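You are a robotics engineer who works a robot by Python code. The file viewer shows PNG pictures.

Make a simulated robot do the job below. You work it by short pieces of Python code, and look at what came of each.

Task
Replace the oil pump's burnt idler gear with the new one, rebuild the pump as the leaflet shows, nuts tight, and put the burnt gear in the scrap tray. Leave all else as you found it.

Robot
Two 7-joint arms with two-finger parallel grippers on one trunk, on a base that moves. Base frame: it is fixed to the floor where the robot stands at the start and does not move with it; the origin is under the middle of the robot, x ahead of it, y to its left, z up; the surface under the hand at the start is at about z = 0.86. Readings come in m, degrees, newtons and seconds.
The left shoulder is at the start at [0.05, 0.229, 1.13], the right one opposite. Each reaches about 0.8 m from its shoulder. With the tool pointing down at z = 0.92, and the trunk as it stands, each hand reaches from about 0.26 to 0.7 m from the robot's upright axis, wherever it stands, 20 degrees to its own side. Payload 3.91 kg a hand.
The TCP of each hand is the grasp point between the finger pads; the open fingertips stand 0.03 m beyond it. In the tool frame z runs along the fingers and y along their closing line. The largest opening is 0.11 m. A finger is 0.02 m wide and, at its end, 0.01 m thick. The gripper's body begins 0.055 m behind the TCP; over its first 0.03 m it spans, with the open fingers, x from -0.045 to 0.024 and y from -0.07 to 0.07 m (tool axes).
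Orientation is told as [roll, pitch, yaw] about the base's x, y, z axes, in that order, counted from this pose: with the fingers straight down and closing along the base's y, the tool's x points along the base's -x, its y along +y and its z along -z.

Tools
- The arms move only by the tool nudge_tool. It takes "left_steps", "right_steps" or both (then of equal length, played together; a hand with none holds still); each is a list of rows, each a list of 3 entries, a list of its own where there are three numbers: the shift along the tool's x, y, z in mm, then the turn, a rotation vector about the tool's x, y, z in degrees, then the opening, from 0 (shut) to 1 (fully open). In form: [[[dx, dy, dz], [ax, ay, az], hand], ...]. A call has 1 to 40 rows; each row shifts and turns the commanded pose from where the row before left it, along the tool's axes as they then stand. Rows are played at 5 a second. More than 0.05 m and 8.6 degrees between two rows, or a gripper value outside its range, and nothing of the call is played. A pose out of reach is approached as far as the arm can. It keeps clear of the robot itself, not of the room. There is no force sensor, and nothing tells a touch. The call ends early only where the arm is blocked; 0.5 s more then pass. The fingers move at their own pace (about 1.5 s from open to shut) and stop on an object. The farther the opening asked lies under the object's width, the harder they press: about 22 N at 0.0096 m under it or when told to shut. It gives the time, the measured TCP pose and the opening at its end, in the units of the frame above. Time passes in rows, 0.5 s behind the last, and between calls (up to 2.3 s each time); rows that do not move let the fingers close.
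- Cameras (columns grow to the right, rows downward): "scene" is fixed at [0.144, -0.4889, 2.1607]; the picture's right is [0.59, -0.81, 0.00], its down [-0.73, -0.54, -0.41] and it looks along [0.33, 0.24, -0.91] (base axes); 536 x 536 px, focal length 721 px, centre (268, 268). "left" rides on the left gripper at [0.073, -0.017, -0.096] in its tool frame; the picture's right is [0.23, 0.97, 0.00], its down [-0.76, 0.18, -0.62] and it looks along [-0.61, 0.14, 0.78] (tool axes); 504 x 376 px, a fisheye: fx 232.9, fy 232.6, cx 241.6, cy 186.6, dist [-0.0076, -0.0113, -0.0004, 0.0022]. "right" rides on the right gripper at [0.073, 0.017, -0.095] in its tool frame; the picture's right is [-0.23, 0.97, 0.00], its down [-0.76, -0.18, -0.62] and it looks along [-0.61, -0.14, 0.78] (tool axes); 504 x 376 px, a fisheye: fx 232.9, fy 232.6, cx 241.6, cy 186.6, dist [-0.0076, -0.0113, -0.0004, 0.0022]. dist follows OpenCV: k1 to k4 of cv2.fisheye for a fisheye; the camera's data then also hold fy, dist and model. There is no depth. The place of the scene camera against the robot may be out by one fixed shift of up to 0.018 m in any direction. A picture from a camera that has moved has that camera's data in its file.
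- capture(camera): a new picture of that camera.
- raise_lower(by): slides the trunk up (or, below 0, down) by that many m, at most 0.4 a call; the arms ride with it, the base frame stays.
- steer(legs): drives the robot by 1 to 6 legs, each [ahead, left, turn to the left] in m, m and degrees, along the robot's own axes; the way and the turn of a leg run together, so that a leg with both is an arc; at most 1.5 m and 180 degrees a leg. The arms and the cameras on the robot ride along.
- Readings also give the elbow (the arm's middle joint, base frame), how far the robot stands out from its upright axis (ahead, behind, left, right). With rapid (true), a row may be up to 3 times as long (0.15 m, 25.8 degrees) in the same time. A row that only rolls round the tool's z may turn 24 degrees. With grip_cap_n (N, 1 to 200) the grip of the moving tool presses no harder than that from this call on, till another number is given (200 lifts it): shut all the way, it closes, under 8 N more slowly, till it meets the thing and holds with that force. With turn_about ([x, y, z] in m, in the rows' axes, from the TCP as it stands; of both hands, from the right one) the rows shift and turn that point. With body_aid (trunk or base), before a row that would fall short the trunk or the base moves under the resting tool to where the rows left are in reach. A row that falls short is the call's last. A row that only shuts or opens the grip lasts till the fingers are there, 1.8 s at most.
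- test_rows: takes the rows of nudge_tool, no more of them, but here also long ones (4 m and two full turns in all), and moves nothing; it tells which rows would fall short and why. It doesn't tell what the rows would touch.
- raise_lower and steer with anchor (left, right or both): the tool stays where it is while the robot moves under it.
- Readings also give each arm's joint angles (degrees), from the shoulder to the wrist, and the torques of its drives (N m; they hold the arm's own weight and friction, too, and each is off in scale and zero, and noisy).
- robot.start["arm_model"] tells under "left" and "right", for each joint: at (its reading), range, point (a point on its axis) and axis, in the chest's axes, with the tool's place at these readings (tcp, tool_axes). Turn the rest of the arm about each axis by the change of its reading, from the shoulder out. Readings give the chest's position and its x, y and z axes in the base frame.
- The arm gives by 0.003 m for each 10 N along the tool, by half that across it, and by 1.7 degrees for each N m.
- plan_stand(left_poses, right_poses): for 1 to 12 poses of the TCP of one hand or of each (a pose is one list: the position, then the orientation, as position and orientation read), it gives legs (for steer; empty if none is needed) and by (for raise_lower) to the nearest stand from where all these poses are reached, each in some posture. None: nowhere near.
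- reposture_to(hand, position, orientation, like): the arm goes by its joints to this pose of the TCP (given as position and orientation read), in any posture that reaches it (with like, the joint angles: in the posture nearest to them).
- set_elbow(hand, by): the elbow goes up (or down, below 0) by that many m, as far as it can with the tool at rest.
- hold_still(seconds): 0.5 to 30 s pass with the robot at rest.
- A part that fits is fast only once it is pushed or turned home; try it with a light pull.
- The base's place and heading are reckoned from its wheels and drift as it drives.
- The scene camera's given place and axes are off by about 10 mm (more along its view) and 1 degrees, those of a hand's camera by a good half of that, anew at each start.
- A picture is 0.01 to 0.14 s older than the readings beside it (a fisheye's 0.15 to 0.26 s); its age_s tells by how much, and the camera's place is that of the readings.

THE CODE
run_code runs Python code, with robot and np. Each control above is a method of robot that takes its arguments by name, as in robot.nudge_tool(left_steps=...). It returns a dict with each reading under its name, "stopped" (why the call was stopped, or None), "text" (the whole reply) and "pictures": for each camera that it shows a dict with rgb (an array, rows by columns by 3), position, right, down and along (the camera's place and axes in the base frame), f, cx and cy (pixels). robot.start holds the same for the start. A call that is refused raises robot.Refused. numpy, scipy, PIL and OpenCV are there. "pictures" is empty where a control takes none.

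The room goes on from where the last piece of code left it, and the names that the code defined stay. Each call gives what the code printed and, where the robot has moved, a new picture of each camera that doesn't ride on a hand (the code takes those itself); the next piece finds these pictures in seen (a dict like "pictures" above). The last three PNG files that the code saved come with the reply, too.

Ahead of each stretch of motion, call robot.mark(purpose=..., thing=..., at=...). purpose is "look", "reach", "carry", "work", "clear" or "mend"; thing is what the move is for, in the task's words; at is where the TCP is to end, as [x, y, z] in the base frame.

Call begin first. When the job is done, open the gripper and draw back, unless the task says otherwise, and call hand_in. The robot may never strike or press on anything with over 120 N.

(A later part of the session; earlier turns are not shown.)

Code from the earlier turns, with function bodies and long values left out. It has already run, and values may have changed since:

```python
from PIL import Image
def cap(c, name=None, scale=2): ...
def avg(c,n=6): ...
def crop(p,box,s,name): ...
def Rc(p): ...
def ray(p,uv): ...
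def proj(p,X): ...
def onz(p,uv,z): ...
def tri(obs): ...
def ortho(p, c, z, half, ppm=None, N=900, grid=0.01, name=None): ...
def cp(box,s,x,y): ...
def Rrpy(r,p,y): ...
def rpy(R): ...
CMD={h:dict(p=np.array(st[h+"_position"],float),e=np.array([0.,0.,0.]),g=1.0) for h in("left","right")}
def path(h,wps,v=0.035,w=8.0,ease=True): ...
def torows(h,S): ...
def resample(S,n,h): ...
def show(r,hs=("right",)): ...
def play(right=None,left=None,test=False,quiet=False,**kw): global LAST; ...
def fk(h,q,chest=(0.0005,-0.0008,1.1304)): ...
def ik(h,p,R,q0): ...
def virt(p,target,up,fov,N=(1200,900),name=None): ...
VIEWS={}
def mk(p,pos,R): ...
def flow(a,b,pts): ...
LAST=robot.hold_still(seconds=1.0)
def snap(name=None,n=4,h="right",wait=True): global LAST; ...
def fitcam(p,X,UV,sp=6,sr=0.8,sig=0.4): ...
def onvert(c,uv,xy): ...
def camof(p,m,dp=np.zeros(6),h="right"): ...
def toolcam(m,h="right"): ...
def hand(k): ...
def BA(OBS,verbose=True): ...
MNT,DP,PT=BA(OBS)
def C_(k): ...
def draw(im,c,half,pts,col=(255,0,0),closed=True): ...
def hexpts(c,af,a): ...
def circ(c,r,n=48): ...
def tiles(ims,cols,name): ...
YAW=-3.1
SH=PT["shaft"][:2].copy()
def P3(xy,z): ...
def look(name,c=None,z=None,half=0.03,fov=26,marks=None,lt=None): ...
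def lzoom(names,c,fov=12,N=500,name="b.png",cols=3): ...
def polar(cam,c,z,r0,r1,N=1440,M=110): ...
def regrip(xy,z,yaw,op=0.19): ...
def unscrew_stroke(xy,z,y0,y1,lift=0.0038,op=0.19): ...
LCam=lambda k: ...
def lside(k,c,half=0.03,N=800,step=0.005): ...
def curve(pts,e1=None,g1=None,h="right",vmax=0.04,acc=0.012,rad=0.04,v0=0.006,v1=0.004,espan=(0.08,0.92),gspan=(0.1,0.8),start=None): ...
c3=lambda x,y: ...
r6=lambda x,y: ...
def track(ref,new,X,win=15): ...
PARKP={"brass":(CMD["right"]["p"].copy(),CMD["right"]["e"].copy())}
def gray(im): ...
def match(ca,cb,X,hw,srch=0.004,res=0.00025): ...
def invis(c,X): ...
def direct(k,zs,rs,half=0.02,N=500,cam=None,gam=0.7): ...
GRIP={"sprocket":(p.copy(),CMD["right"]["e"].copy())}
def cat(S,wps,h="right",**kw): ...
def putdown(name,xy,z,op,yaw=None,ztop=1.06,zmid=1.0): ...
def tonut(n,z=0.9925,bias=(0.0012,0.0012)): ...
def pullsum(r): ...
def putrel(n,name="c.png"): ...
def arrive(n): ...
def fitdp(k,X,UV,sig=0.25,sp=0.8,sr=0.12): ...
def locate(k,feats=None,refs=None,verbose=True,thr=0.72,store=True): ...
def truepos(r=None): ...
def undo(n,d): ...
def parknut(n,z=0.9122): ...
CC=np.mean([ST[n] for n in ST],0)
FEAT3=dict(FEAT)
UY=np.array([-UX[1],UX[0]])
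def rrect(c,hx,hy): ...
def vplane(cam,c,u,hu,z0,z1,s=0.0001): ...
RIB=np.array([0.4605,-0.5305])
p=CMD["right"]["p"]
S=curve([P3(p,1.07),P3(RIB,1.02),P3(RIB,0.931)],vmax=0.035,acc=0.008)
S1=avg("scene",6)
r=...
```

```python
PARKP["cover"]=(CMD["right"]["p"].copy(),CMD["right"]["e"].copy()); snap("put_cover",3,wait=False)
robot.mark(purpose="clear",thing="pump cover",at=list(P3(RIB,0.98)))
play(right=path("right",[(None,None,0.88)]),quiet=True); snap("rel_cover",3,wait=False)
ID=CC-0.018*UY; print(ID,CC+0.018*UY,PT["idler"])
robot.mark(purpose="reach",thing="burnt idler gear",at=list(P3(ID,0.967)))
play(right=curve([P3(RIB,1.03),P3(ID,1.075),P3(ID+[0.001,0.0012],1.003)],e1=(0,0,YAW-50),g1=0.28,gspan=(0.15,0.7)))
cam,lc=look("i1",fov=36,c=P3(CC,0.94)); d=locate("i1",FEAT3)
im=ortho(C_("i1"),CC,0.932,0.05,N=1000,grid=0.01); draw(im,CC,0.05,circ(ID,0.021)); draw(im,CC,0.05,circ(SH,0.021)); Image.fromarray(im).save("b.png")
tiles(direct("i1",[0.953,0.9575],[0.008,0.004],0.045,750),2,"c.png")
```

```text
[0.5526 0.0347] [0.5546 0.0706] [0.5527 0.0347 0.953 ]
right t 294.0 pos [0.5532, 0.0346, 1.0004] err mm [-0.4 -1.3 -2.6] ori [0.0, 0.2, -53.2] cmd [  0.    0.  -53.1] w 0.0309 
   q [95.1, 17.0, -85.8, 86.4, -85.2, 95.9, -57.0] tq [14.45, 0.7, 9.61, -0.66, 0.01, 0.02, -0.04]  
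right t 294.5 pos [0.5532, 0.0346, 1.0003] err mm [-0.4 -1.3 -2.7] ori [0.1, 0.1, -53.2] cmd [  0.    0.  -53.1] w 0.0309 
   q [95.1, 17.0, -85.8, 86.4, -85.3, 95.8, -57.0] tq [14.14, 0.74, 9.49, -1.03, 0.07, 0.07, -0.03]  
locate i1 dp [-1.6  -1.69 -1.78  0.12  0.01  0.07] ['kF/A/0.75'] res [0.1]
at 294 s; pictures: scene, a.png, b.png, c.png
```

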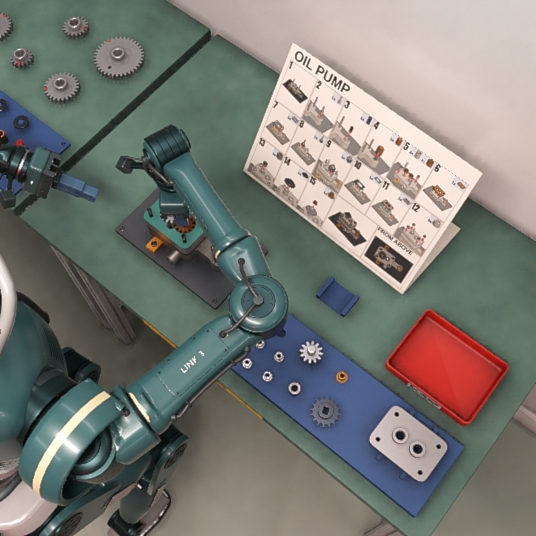

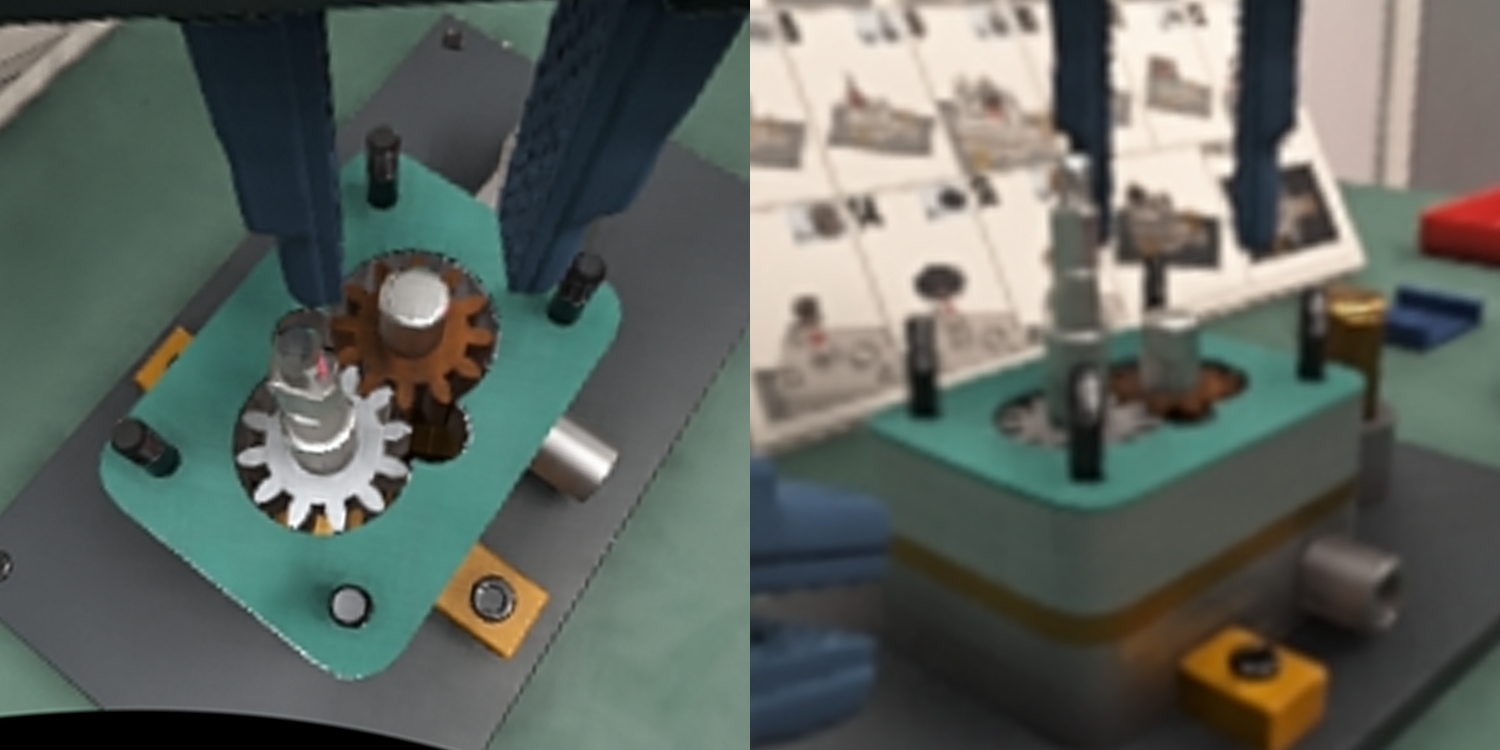

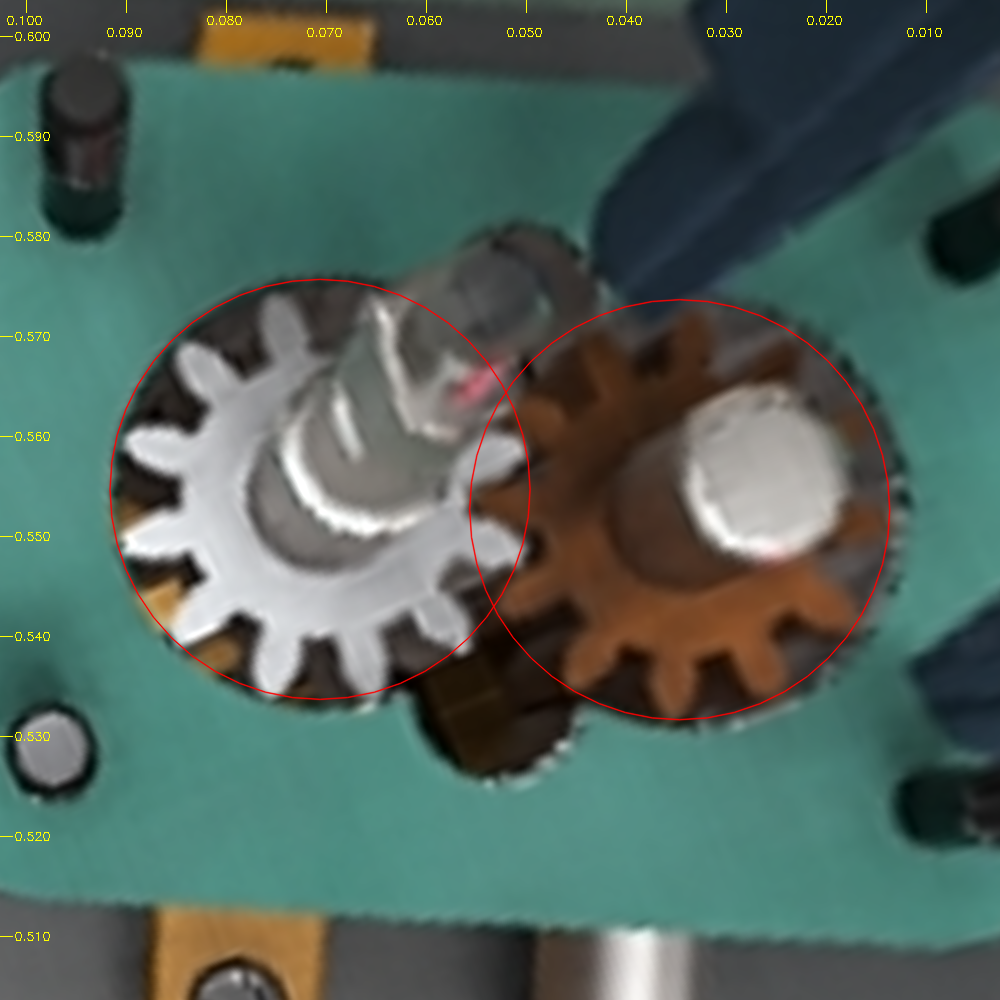

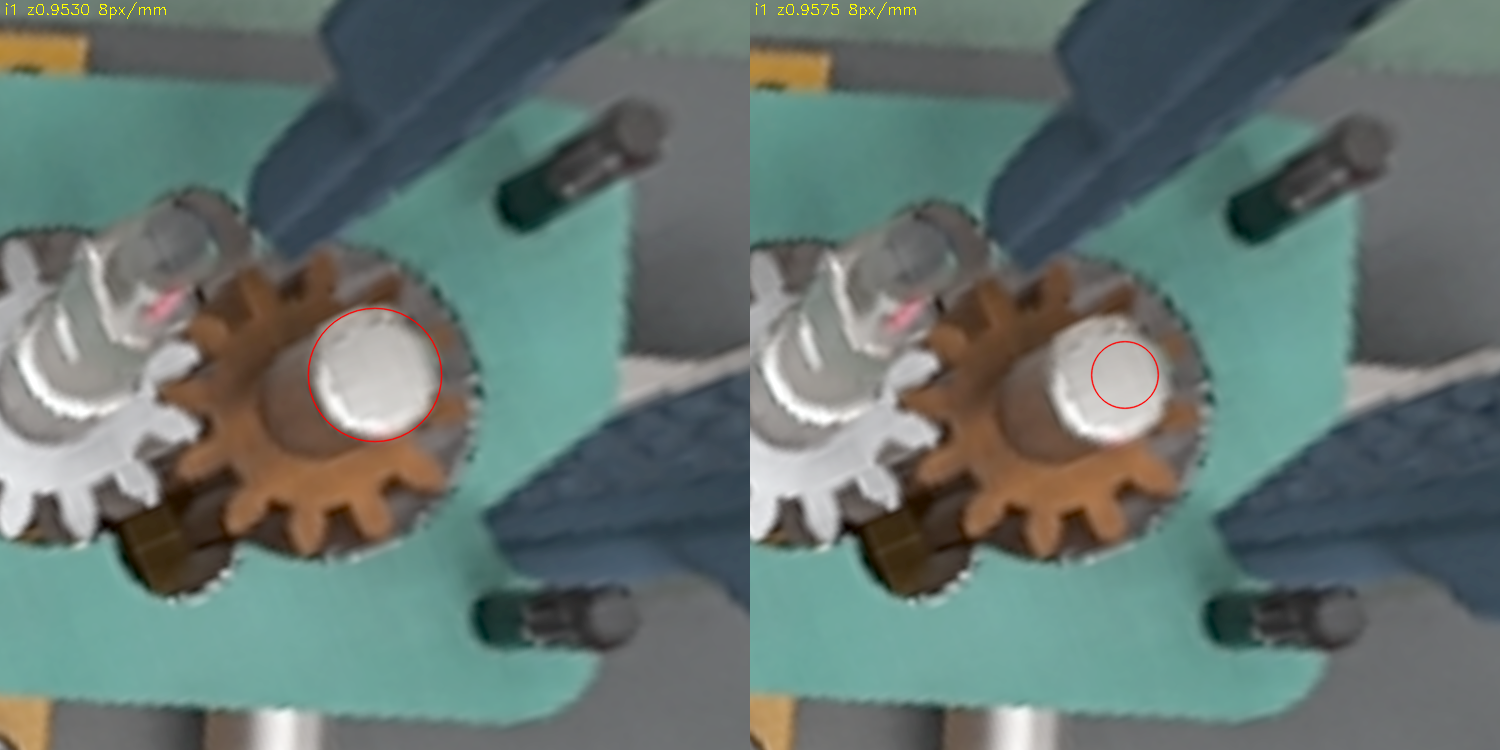

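```python
p=CMD["right"]["p"].copy(); p[2]=0.9695
play(right=path("right",[(p+[0,0,0.006],None,0.25,0.009),(p,None,0.25,0.003)]))
e=truepos()-P3(ID,0.9678); print(e*1000)
W=[(p-e*np.array([0.6,0.6,0.8]),None,None)] if np.abs(e).max()>0.0013 else []
play(right=path("right",W+[(None,None,0.0)]))
cam,lc=look("i2",fov=30,c=P3(ID,0.94)); d=locate("i2",FEAT3)
tiles(direct("i2",[0.953,0.932],[0.008,0.021],0.03,750),2,"c.png")
```

```text
right t 295.9 pos [0.5531, 0.0339, 0.9682] err mm [-0.5 -2.  -1.3] ori [0.1, -0.2, -53.0] cmd [  0.    0.  -53.1] w 0.0275 
   q [92.2, 17.1, -87.8, 87.3, -88.2, 92.9, -56.6] tq [14.33, 0.42, 9.58, -1.04, 0.04, -0.01, 0.0]  
[ 0.456  -0.6561  1.    ]
right t 296.7 pos [0.553, 0.0339, 0.9681] err mm [-0.6 -2.  -1.4] ori [0.0, -0.2, -53.2] cmd [  0.    0.  -53.1] w 0.0155 
   q [92.2, 17.1, -87.8, 87.3, -88.2, 92.9, -56.6] tq [14.8, 0.52, 9.59, -0.86, -0.02, -0.01, 0.0]  
right t 297.2 pos [0.553, 0.0338, 0.9681] err mm [-0.6 -2.1 -1.4] ori [0.0, -0.1, -53.2] cmd [  0.    0.  -53.1] w 0.0154 
   q [92.2, 17.2, -87.8, 87.3, -88.2, 92.9, -56.6] tq [14.61, 0.22, 9.64, -0.99, -0.02, 0.01, -0.05]  
locate i2 dp [-0.86 -1.48 -0.65 -0.07 -0.06  0.04] ['kF/A/0.74'] res [0.]
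at 297 s; pictures: scene, a.png, c.png
```

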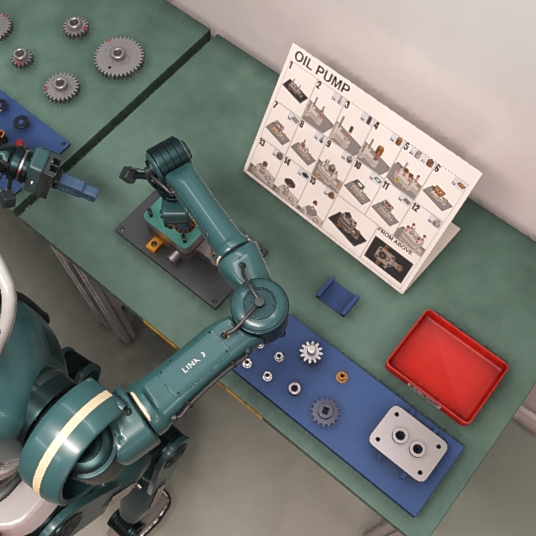

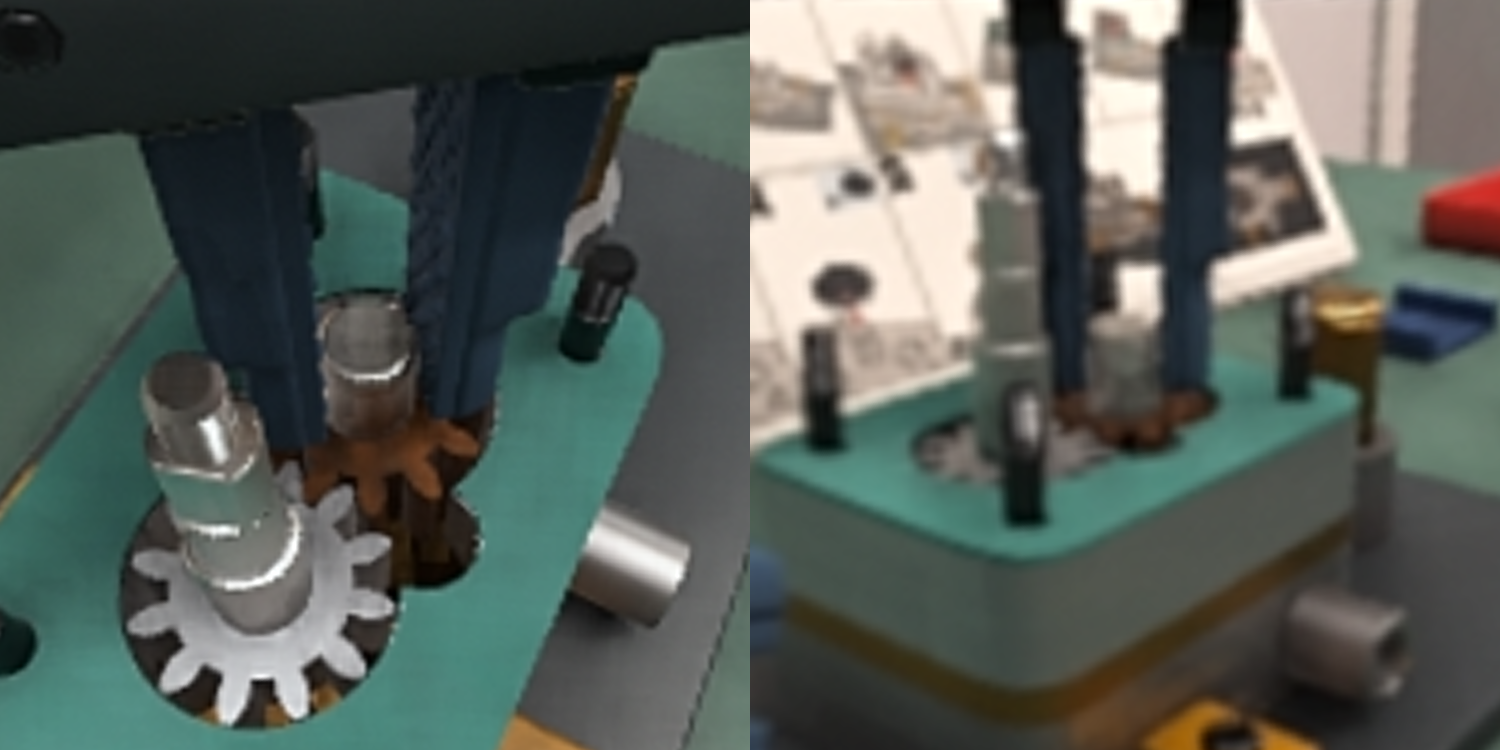

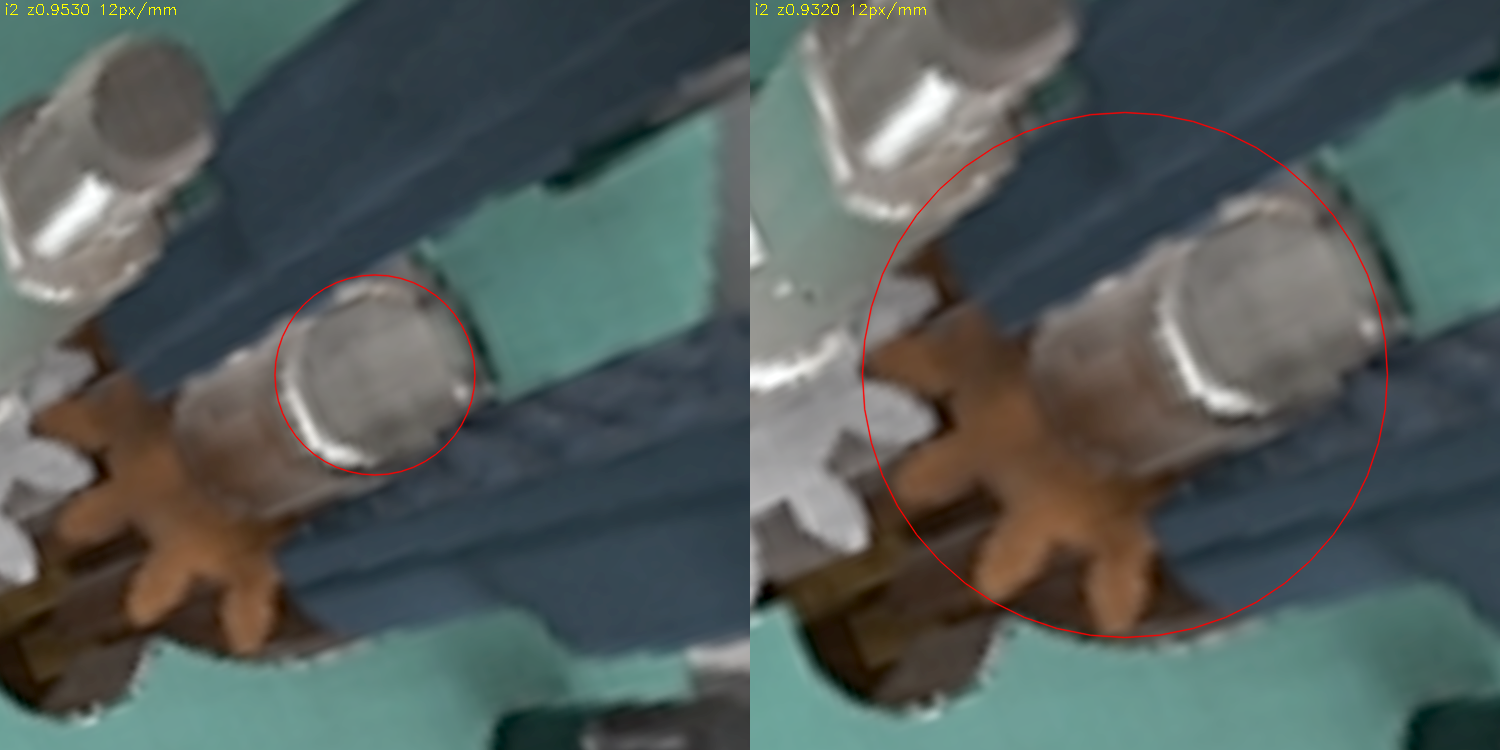

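```python
TRAY=np.array([0.615,-0.49])
robot.mark(purpose="carry",thing="burnt idler gear",at=list(P3(TRAY,0.94)))
p=CMD["right"]["p"].copy(); GRIP["idler"]=(p.copy(),CMD["right"]["e"].copy())
play(right=path("right",[(p+[0,0,0.004],None,None,0.002),(p+[0,0,0.013],None,None,0.003)]))
cam,lc=look("i3",fov=30,c=P3(ID,0.94))
```

```text
right t 298.5 pos [0.5509, 0.0348, 0.9808] err mm [-2.7 -1.1 -1.7] ori [0.0, -0.1, -53.2] cmd [  0.    0.  -53.1] w 0.0154 
   q [93.3, 17.1, -87.0, 87.3, -87.2, 94.1, -56.4] tq [15.99, -0.04, 10.4, -1.23, 0.06, 0.1, -0.02]  
right t 299.0 pos [0.5511, 0.0348, 0.9805] err mm [-2.5 -1.1 -2. ] ori [0.1, -0.1, -53.0] cmd [  0.    0.  -53.1] w 0.0154 
   q [93.3, 17.1, -87.0, 87.3, -87.2, 94.1, -56.5] tq [14.94, 0.35, 10.63, -0.76, 0.03, 0.06, 0.01]
at 299 s; pictures: scene, a.png
```

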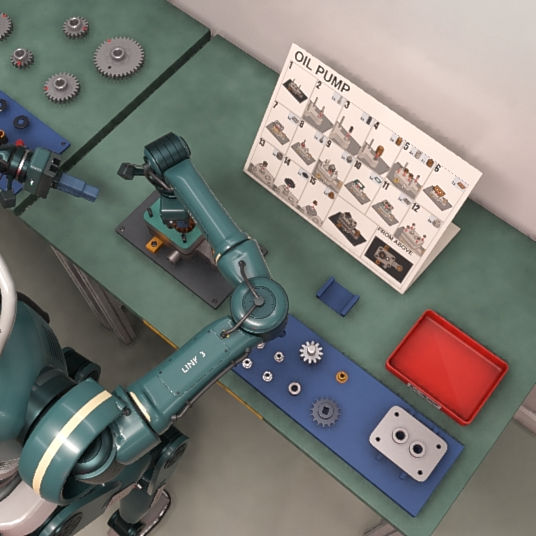

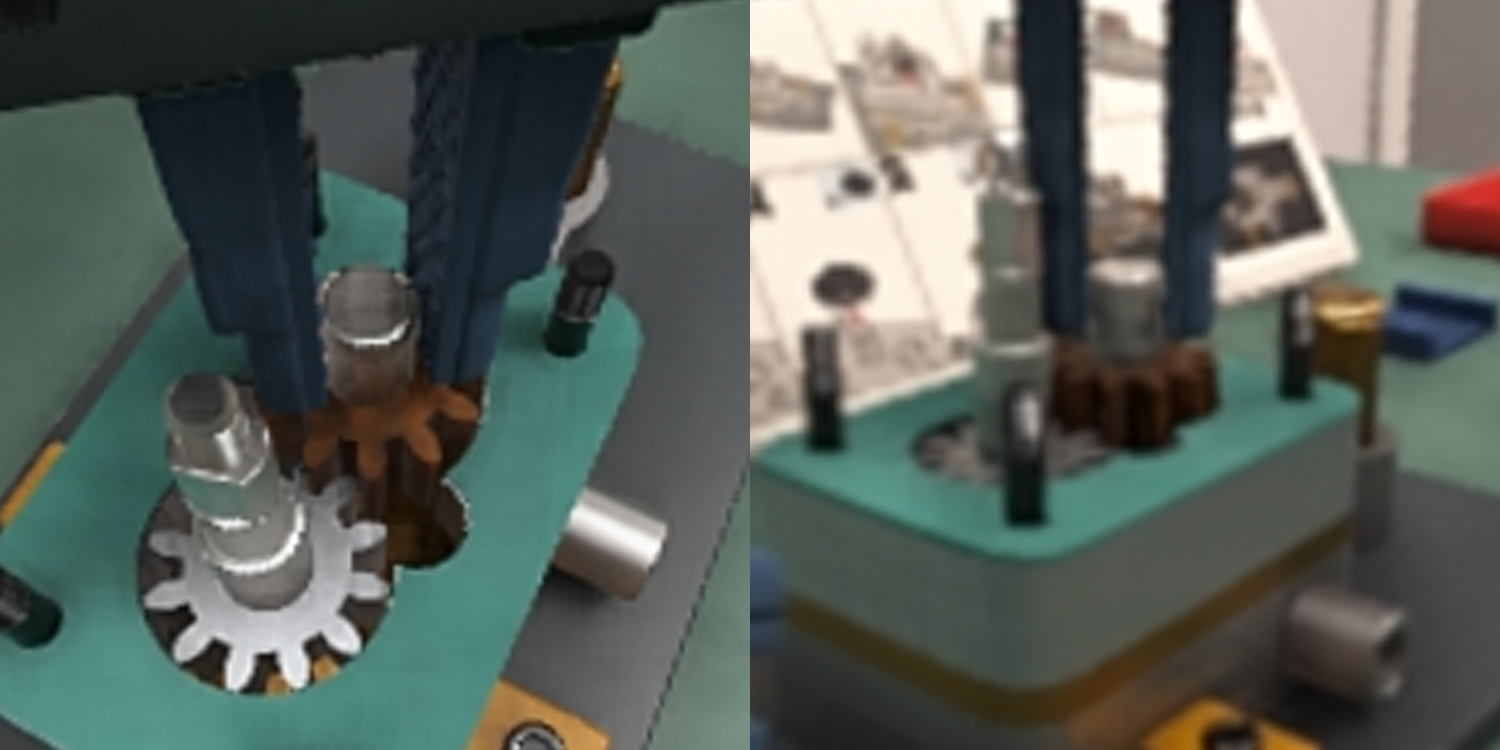

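```python
play(right=path("right",[(p+[0,0,0.029],None,None,0.004),(p+[0,0,0.062],None,None,0.008)]))
cam,lc=look("i4",fov=32,c=P3(ID,0.965)); locate("i4",FEAT3)
tiles([lside("i4",P3(ID,0.97),0.05,900)],1,"b.png")
tiles([ortho(C_("R0"),(0.62,-0.51),z,0.13,N=700,grid=0.02) for z in (0.864,0.89)],2,"c.png")
```

```text
right t 301.1 pos [0.5528, 0.0355, 1.029] err mm [-0.8 -0.4 -2.5] ori [0.1, -0.1, -53.2] cmd [  0.    0.  -53.1] w 0.0154 
   q [97.7, 16.3, -84.0, 85.1, -83.5, 98.6, -57.1] tq [15.59, 0.28, 10.52, -1.56, 0.07, 0.15, -0.04]  
right t 301.6 pos [0.553, 0.0357, 1.0287] err mm [-0.6 -0.2 -2.8] ori [0.1, -0.1, -53.2] cmd [  0.    0.  -53.1] w 0.0154 
   q [97.6, 16.3, -84.1, 85.1, -83.5, 98.6, -57.1] tq [14.98, 0.5, 10.57, -0.91, 0.0, 0.06, -0.02]  
locate i4 dp [-0.83 -0.67 -0.34 -0.11 -0.12  0.07] ['cFR/B/0.73', 'kF/A/0.79'] res [0.2 0.1]
at 302 s; pictures: scene, a.png, b.png, c.png
```

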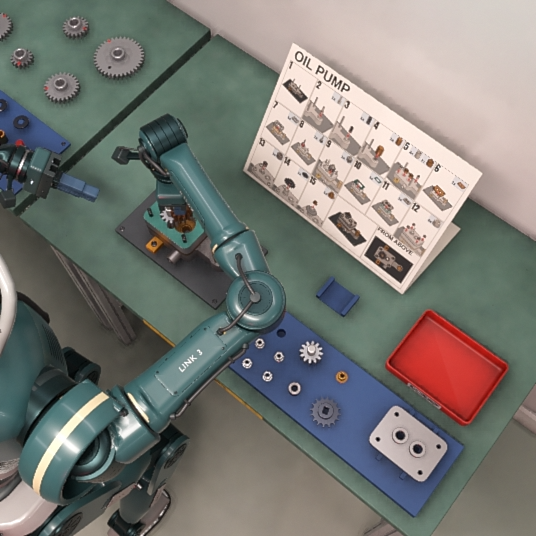

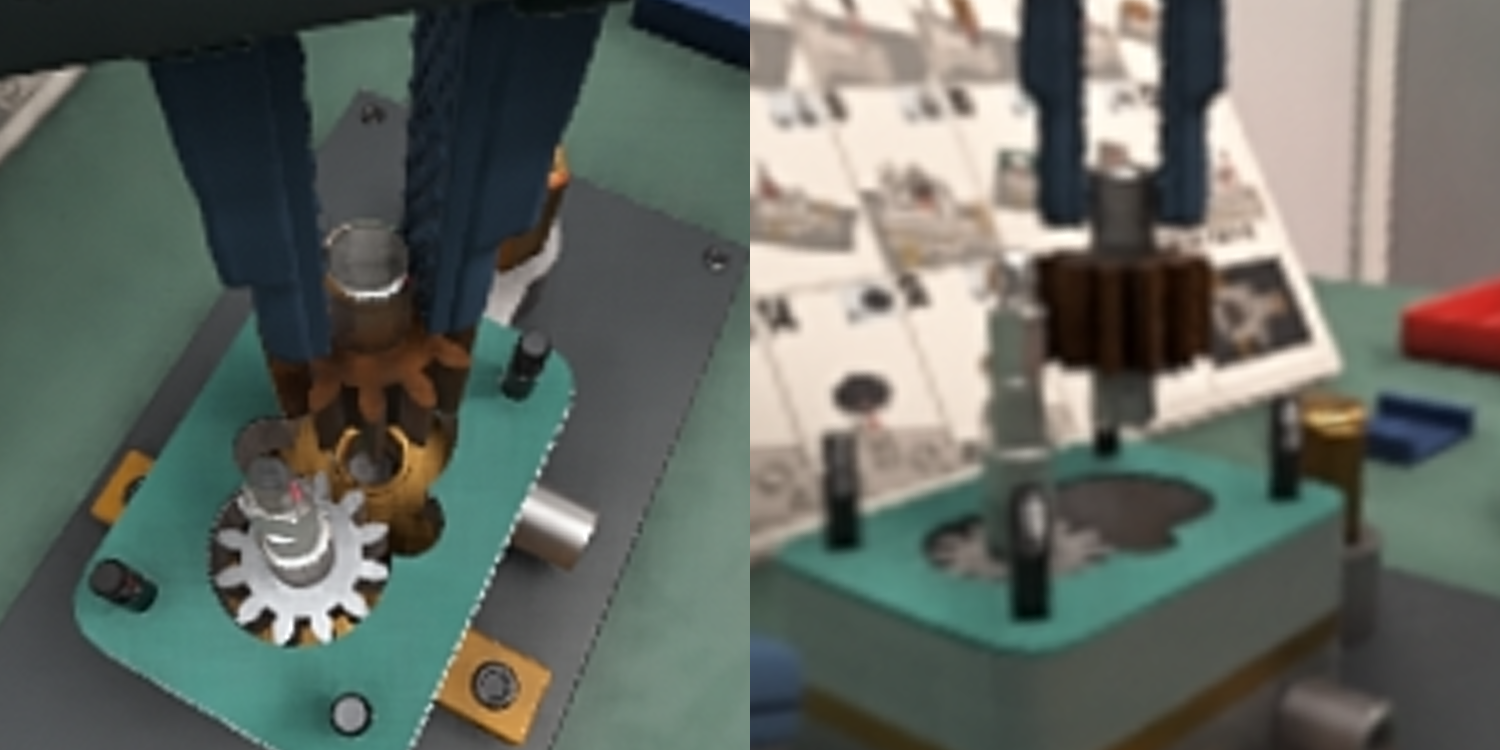

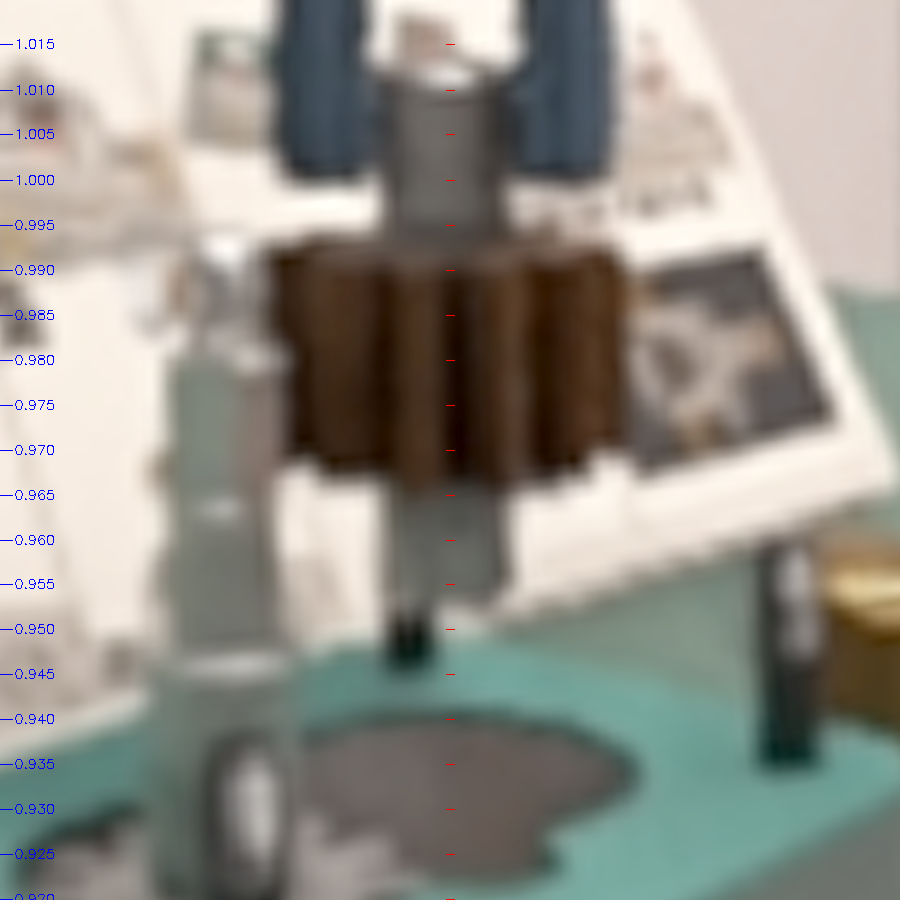

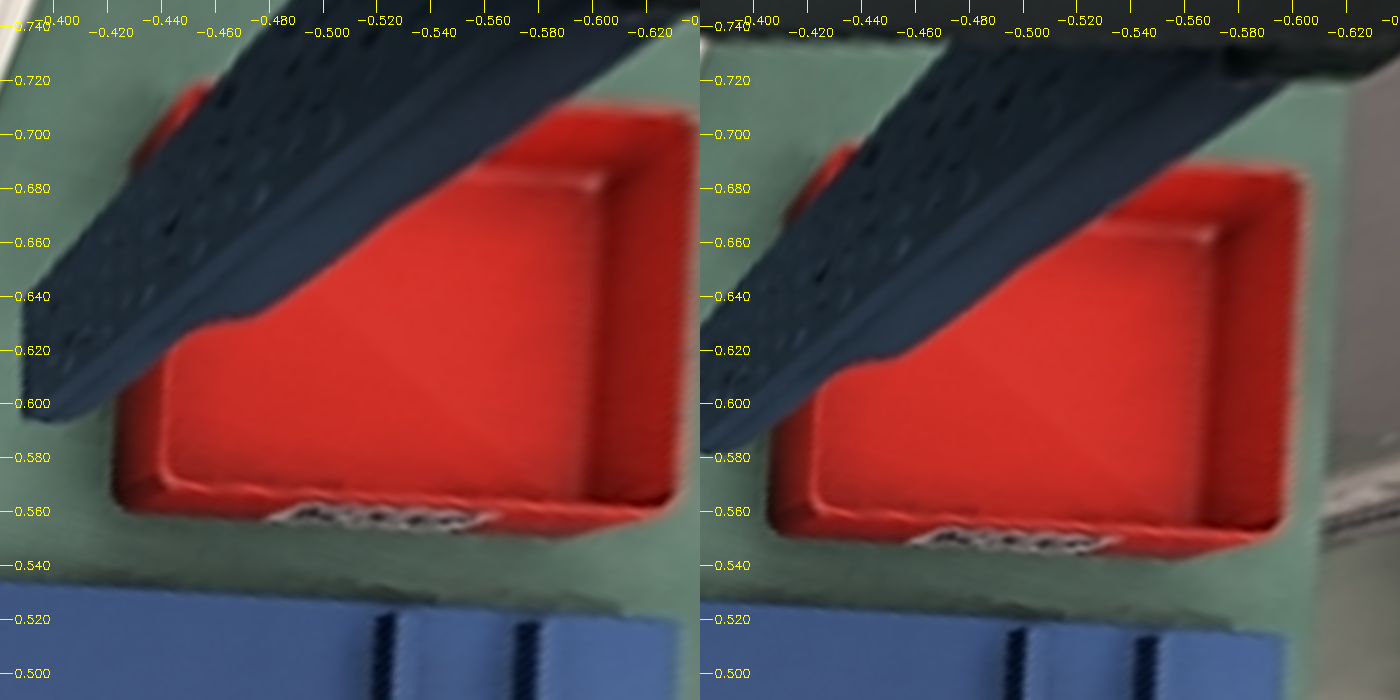

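```python
TRAY=np.array([0.612,-0.495])
p=CMD["right"]["p"]
S=curve([P3(p,1.085),P3(TRAY,1.05),P3(TRAY,0.948)],vmax=0.04,acc=0.010)
r=play(right=S,test=True)
if "every row" in r["text"]:
    r=play(right=S); print(truepos(),pullsum(r)); snap("t1",2,wait=False); crop(VIEWS["t1"],(0,0,504,260),3,"a.png")
```

```text
20 every row is in reach
right t 306.0 pos [0.6126, -0.4987, 0.947] err mm [ 0.6 -3.7 -1. ] ori [0.1, -0.1, -53.1] cmd [  0.    0.  -53.1] w 0.0154 
   q [90.4, 55.3, -88.6, 42.6, -91.1, 91.2, -139.5] tq [14.37, 0.03, 7.34, -0.46, 0.03, 0.09, 0.0]  
[ 0.6126 -0.4986  0.9476] 21.71
at 306 s; pictures: scene, a.png
```

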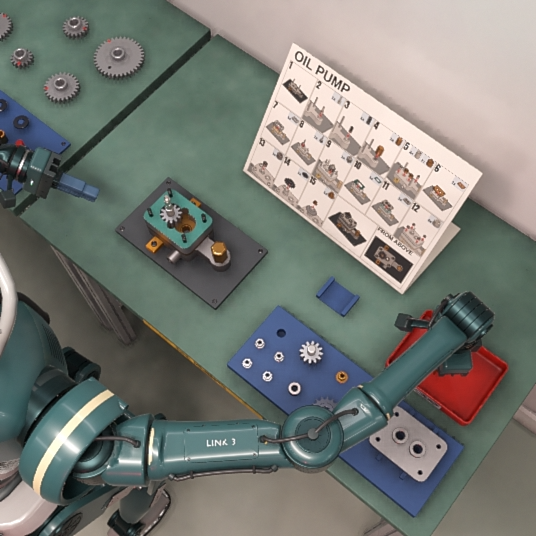

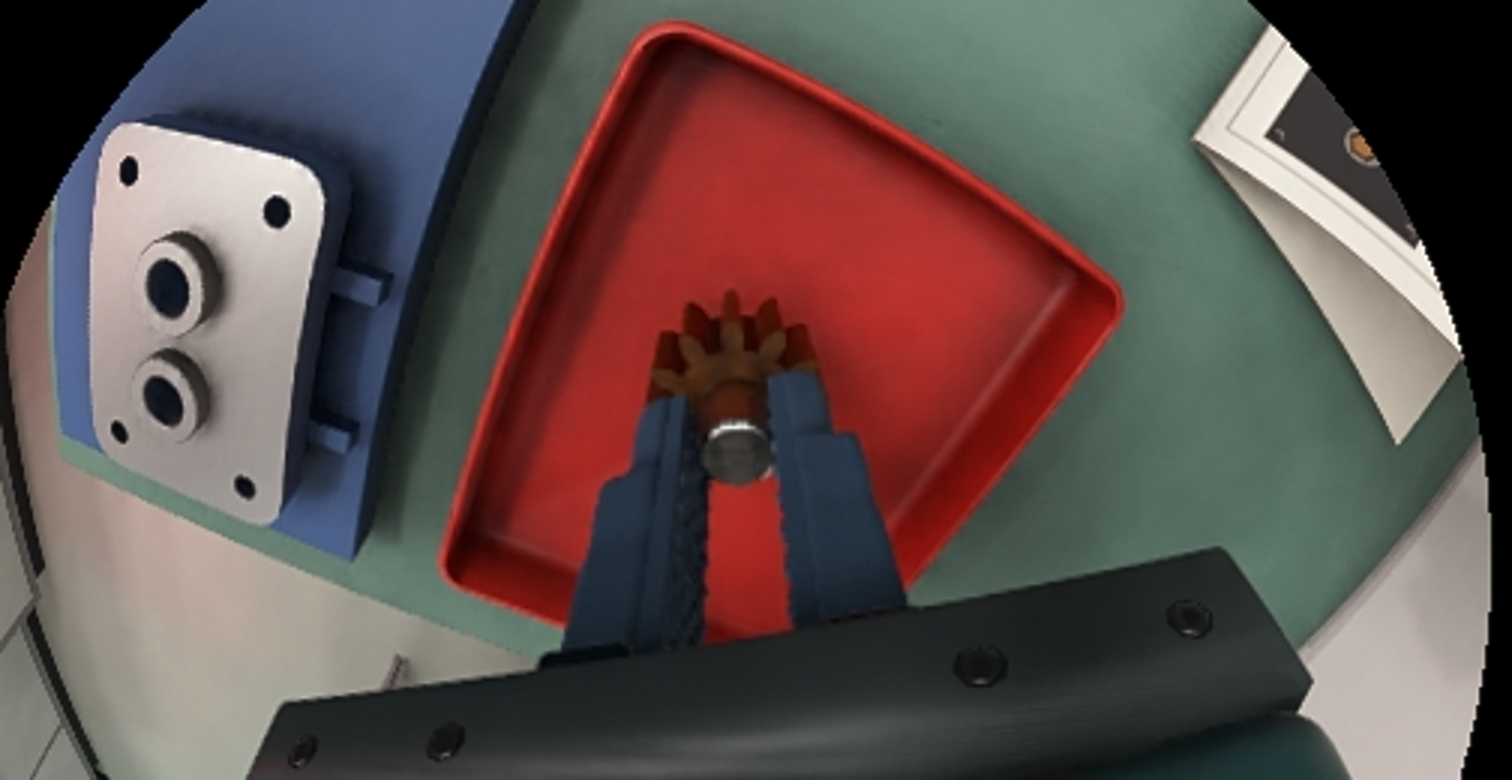

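```python
base=pullsum(LAST); z=0.9405
for i in range(4):
    r=play(right=path("right",[(P3(TRAY,z),None,None,0.003)]),quiet=True); print(z,truepos(),pullsum(r))
    if pullsum(r)<base-2.5: break
    z-=0.002
robot.mark(purpose="clear",thing="burnt idler gear",at=list(P3(TRAY,1.0)))
play(right=path("right",[(None,None,0.27)]),quiet=True); snap("t2",2,wait=False); crop(VIEWS["t2"],(150,50,350,200),5,"a.png")
NG=np.array([0.4948,-0.3045])
robot.mark(purpose="reach",thing="new idler gear",at=list(P3(NG,0.941)))
play(right=curve([P3(TRAY,1.02),P3(NG,1.02),P3(NG,0.965)],g1=0.28,v0=0.005))
snap("w1"); show(LAST); print(truepos())
tiles(direct("w1",[0.9245,0.9045],[0.008,0.021],0.03,750),2,"c.png")
```

```text
0.9405 [ 0.6101 -0.4956  0.9388] 19.43
0.9385 [ 0.6101 -0.4956  0.9388] 16.37
right t 310.5 pos [0.4921, -0.3054, 0.964] err mm [-2.7 -0.9 -1. ] ori [0.1, -0.2, -53.1] cmd [  0.    0.  -53.1] w 0.0303 
   q [93.1, 74.0, -89.0, 109.0, -88.1, 93.3, -92.0] tq [8.9, 0.15, 9.59, -0.96, 0.14, 0.08, -0.08]  
right t 311.0 pos [0.4921, -0.3054, 0.9644] err mm [-2.7 -0.9 -0.6] ori [0.2, -0.2, -53.1] cmd [  0.    0.  -53.1] w 0.0303 
   q [93.1, 74.1, -89.0, 108.9, -88.0, 93.4, -92.0] tq [9.42, -0.12, 9.27, -0.73, 0.03, 0.05, -0.06]  
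[ 0.4921 -0.3053  0.965 ]
at 311 s; pictures: scene, a.png, c.png
```

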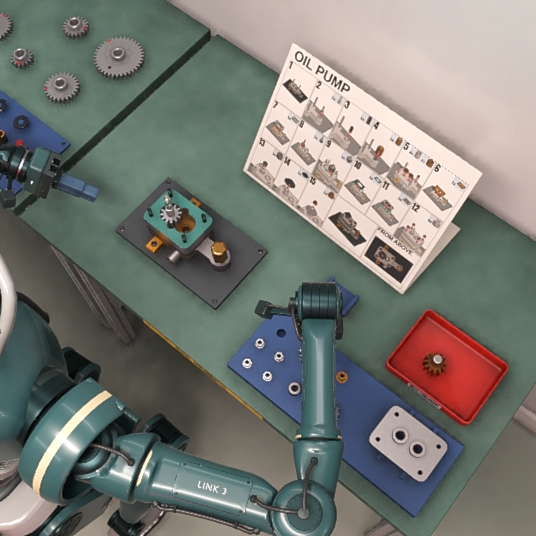

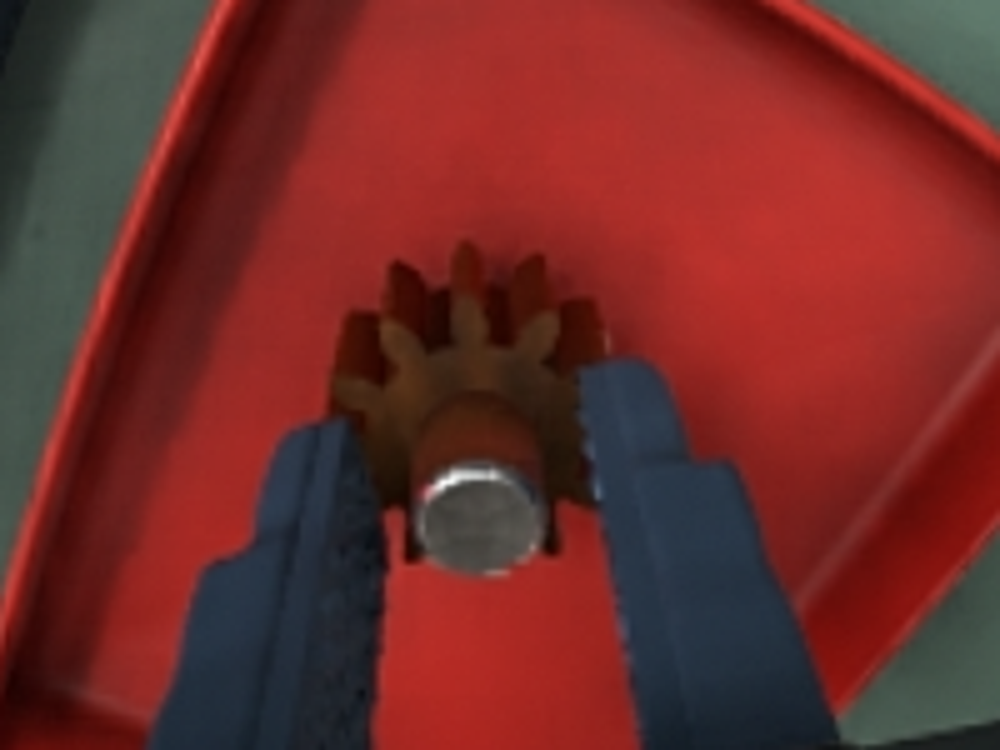

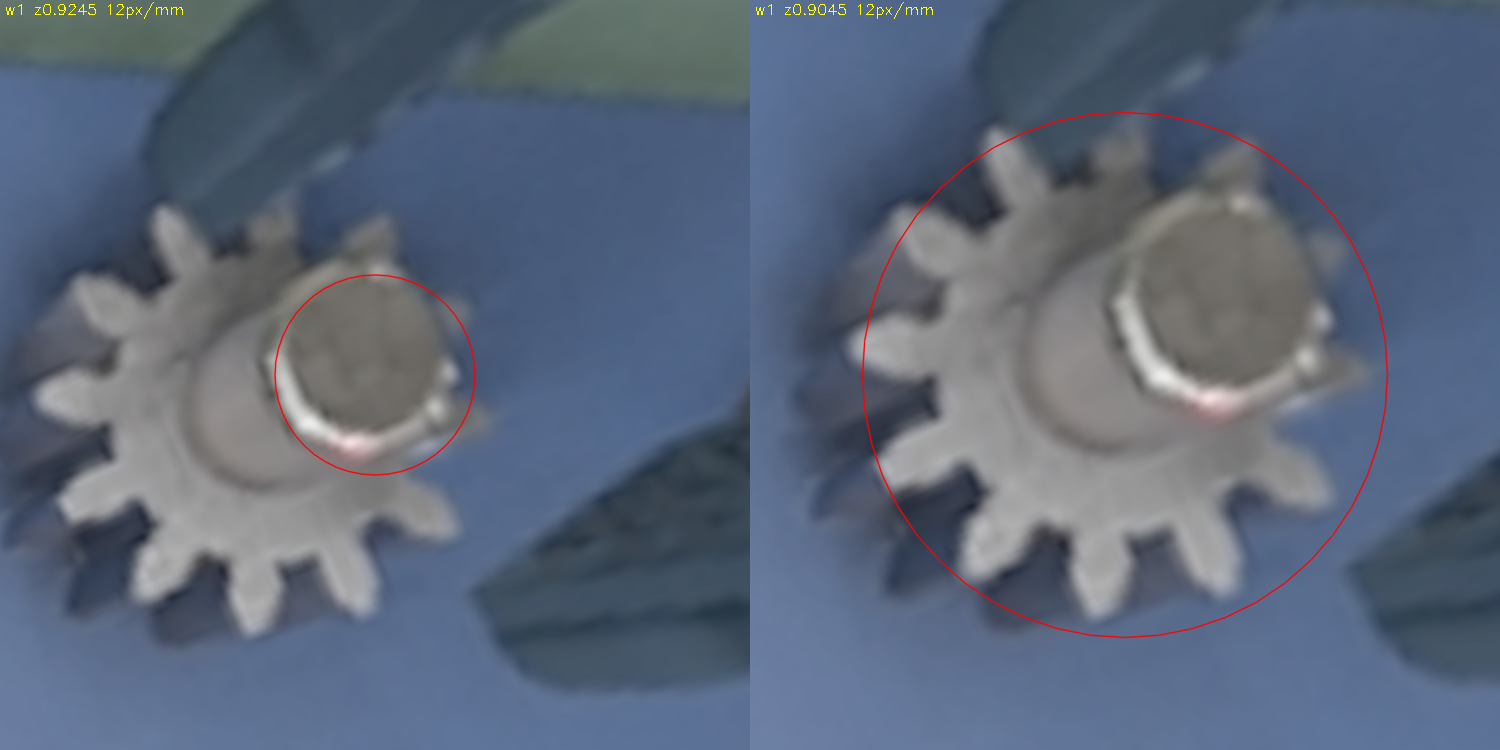

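```python
p=P3(NG+[0.0016,0.0010],0.9412)
play(right=path("right",[(p+[0,0,0.006],None,0.25,0.009),(p,None,0.25,0.003)])); snap("w2"); print(truepos())
tiles(direct("w2",[0.9245,0.904],[0.008,0.021],0.03,750),2,"c.png")
```

```text
right t 312.2 pos [0.4963, -0.3047, 0.9397] err mm [-0.1 -1.2 -1.5] ori [0.2, -0.2, -53.1] cmd [  0.    0.  -53.1] w 0.0273 
   q [90.2, 73.5, -90.2, 108.4, -90.1, 89.8, -92.0] tq [8.5, 0.49, 9.42, -0.83, 0.0, 0.02, -0.1]  
[ 0.4962 -0.3047  0.9403]
at 313 s; pictures: scene, c.png
```

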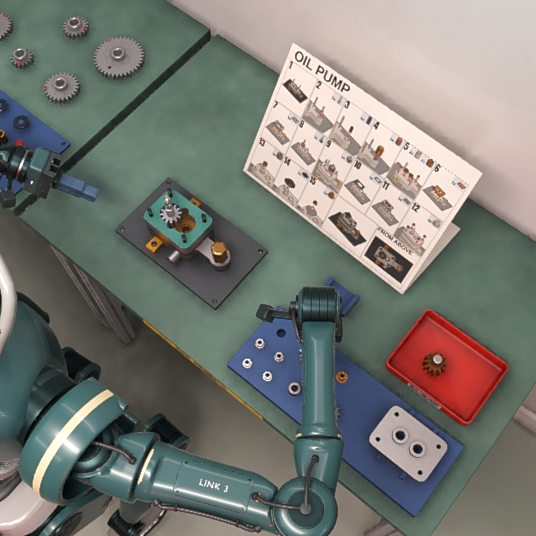

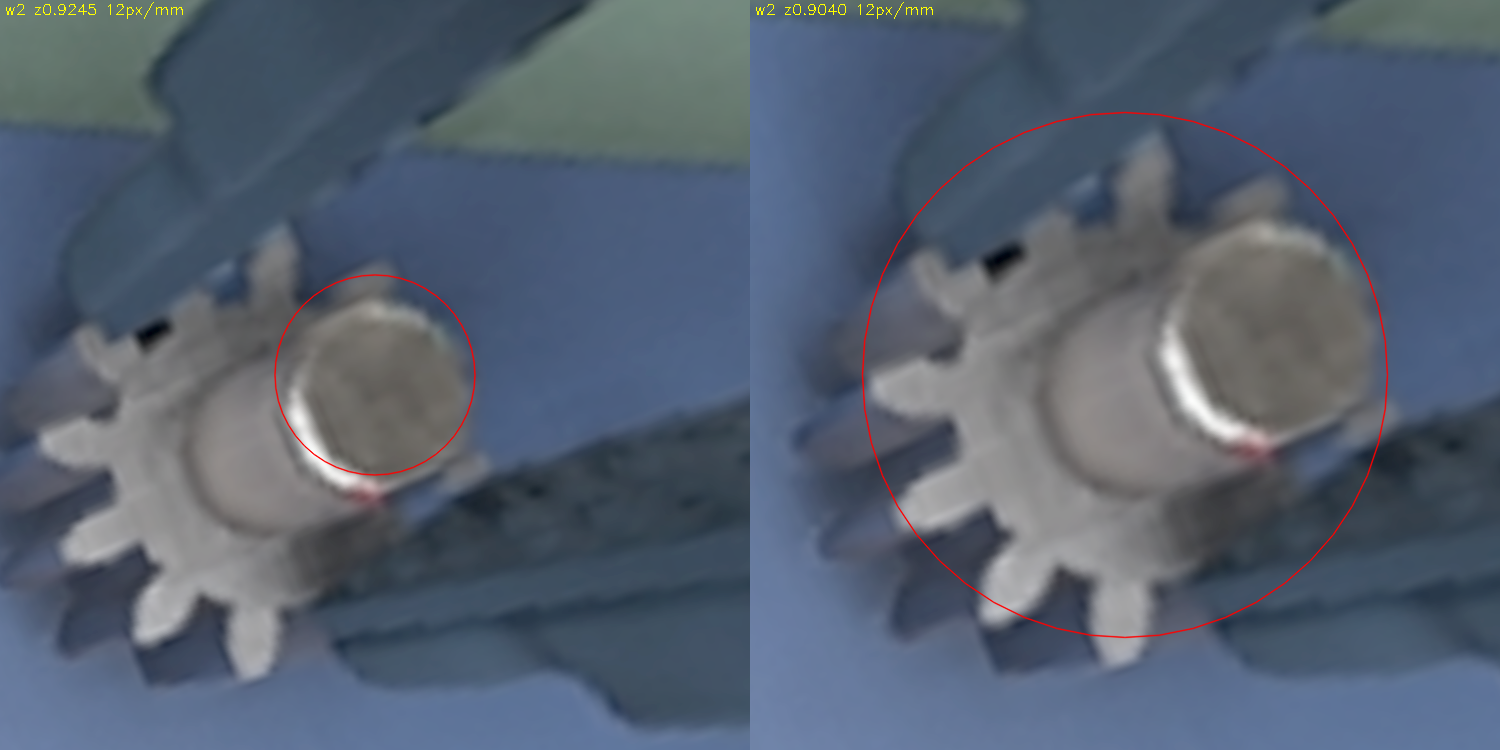

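```python
p=p+np.array([-0.0012,-0.0006,0])
play(right=path("right",[(p,None,None),(None,None,0.0)]))
robot.mark(purpose="carry",thing="new idler gear",at=list(P3(ID,0.9685)))
S=path("right",[(p+[0,0,0.006],None,None,0.003),(p+[0,0,0.022],None,None,0.006)])
S+=curve([P3(p,1.075),P3(ID+[0.001,0.0015],1.085),P3(ID+[0.001,0.0015],1.015)],start=S[-1],v0=0.008,vmax=0.035,acc=0.009,rad=0.035)
play(right=S)
cam,lc=look("w3",fov=32,c=P3(ID,0.955)); locate("w3",FEAT3)
zc=CMD["right"]["p"][2]
tiles(direct("w3",[zc-0.0167,zc-0.0372],[0.008,0.021],0.03,750),2,"c.png")
tiles([lside("w3",P3(ID,0.96),0.05,900)],1,"b.png")
```

```text
right t 313.4 pos [0.496, -0.3058, 0.9397] err mm [ 0.8 -1.7 -1.5] ori [0.1, -0.2, -53.1] cmd [  0.    0.  -53.1] w 0.0155 
   q [90.2, 73.7, -90.2, 108.5, -90.1, 89.8, -92.1] tq [9.08, -0.17, 9.33, -0.68, 0.04, 0.06, 0.0]  
right t 318.2 pos [0.5513, 0.0341, 1.0116] err mm [-2.3 -2.1 -3.4] ori [0.2, -0.2, -53.1] cmd [  0.    0.  -53.1] w 0.0154 
   q [99.5, 16.9, -89.5, 86.4, -81.4, 93.8, -57.2] tq [15.15, 0.97, 10.36, -1.0, 0.0, 0.06, 0.08]  
right t 318.7 pos [0.5511, 0.034, 1.0119] err mm [-2.5 -2.2 -3.1] ori [0.1, -0.2, -53.1] cmd [  0.    0.  -53.1] w 0.0154 
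   q [99.5, 17.0, -89.5, 86.4, -81.3, 93.8, -57.2] tq [15.71, 1.05, 10.47, -1.79, 0.07, 0.08, -0.08]  
locate w3 dp [-2.17 -1.65 -2.39 -0.08 -0.23  0.14] ['kF/A/0.78'] res [0.1]
at 319 s; pictures: scene, a.png, c.png, b.png
```

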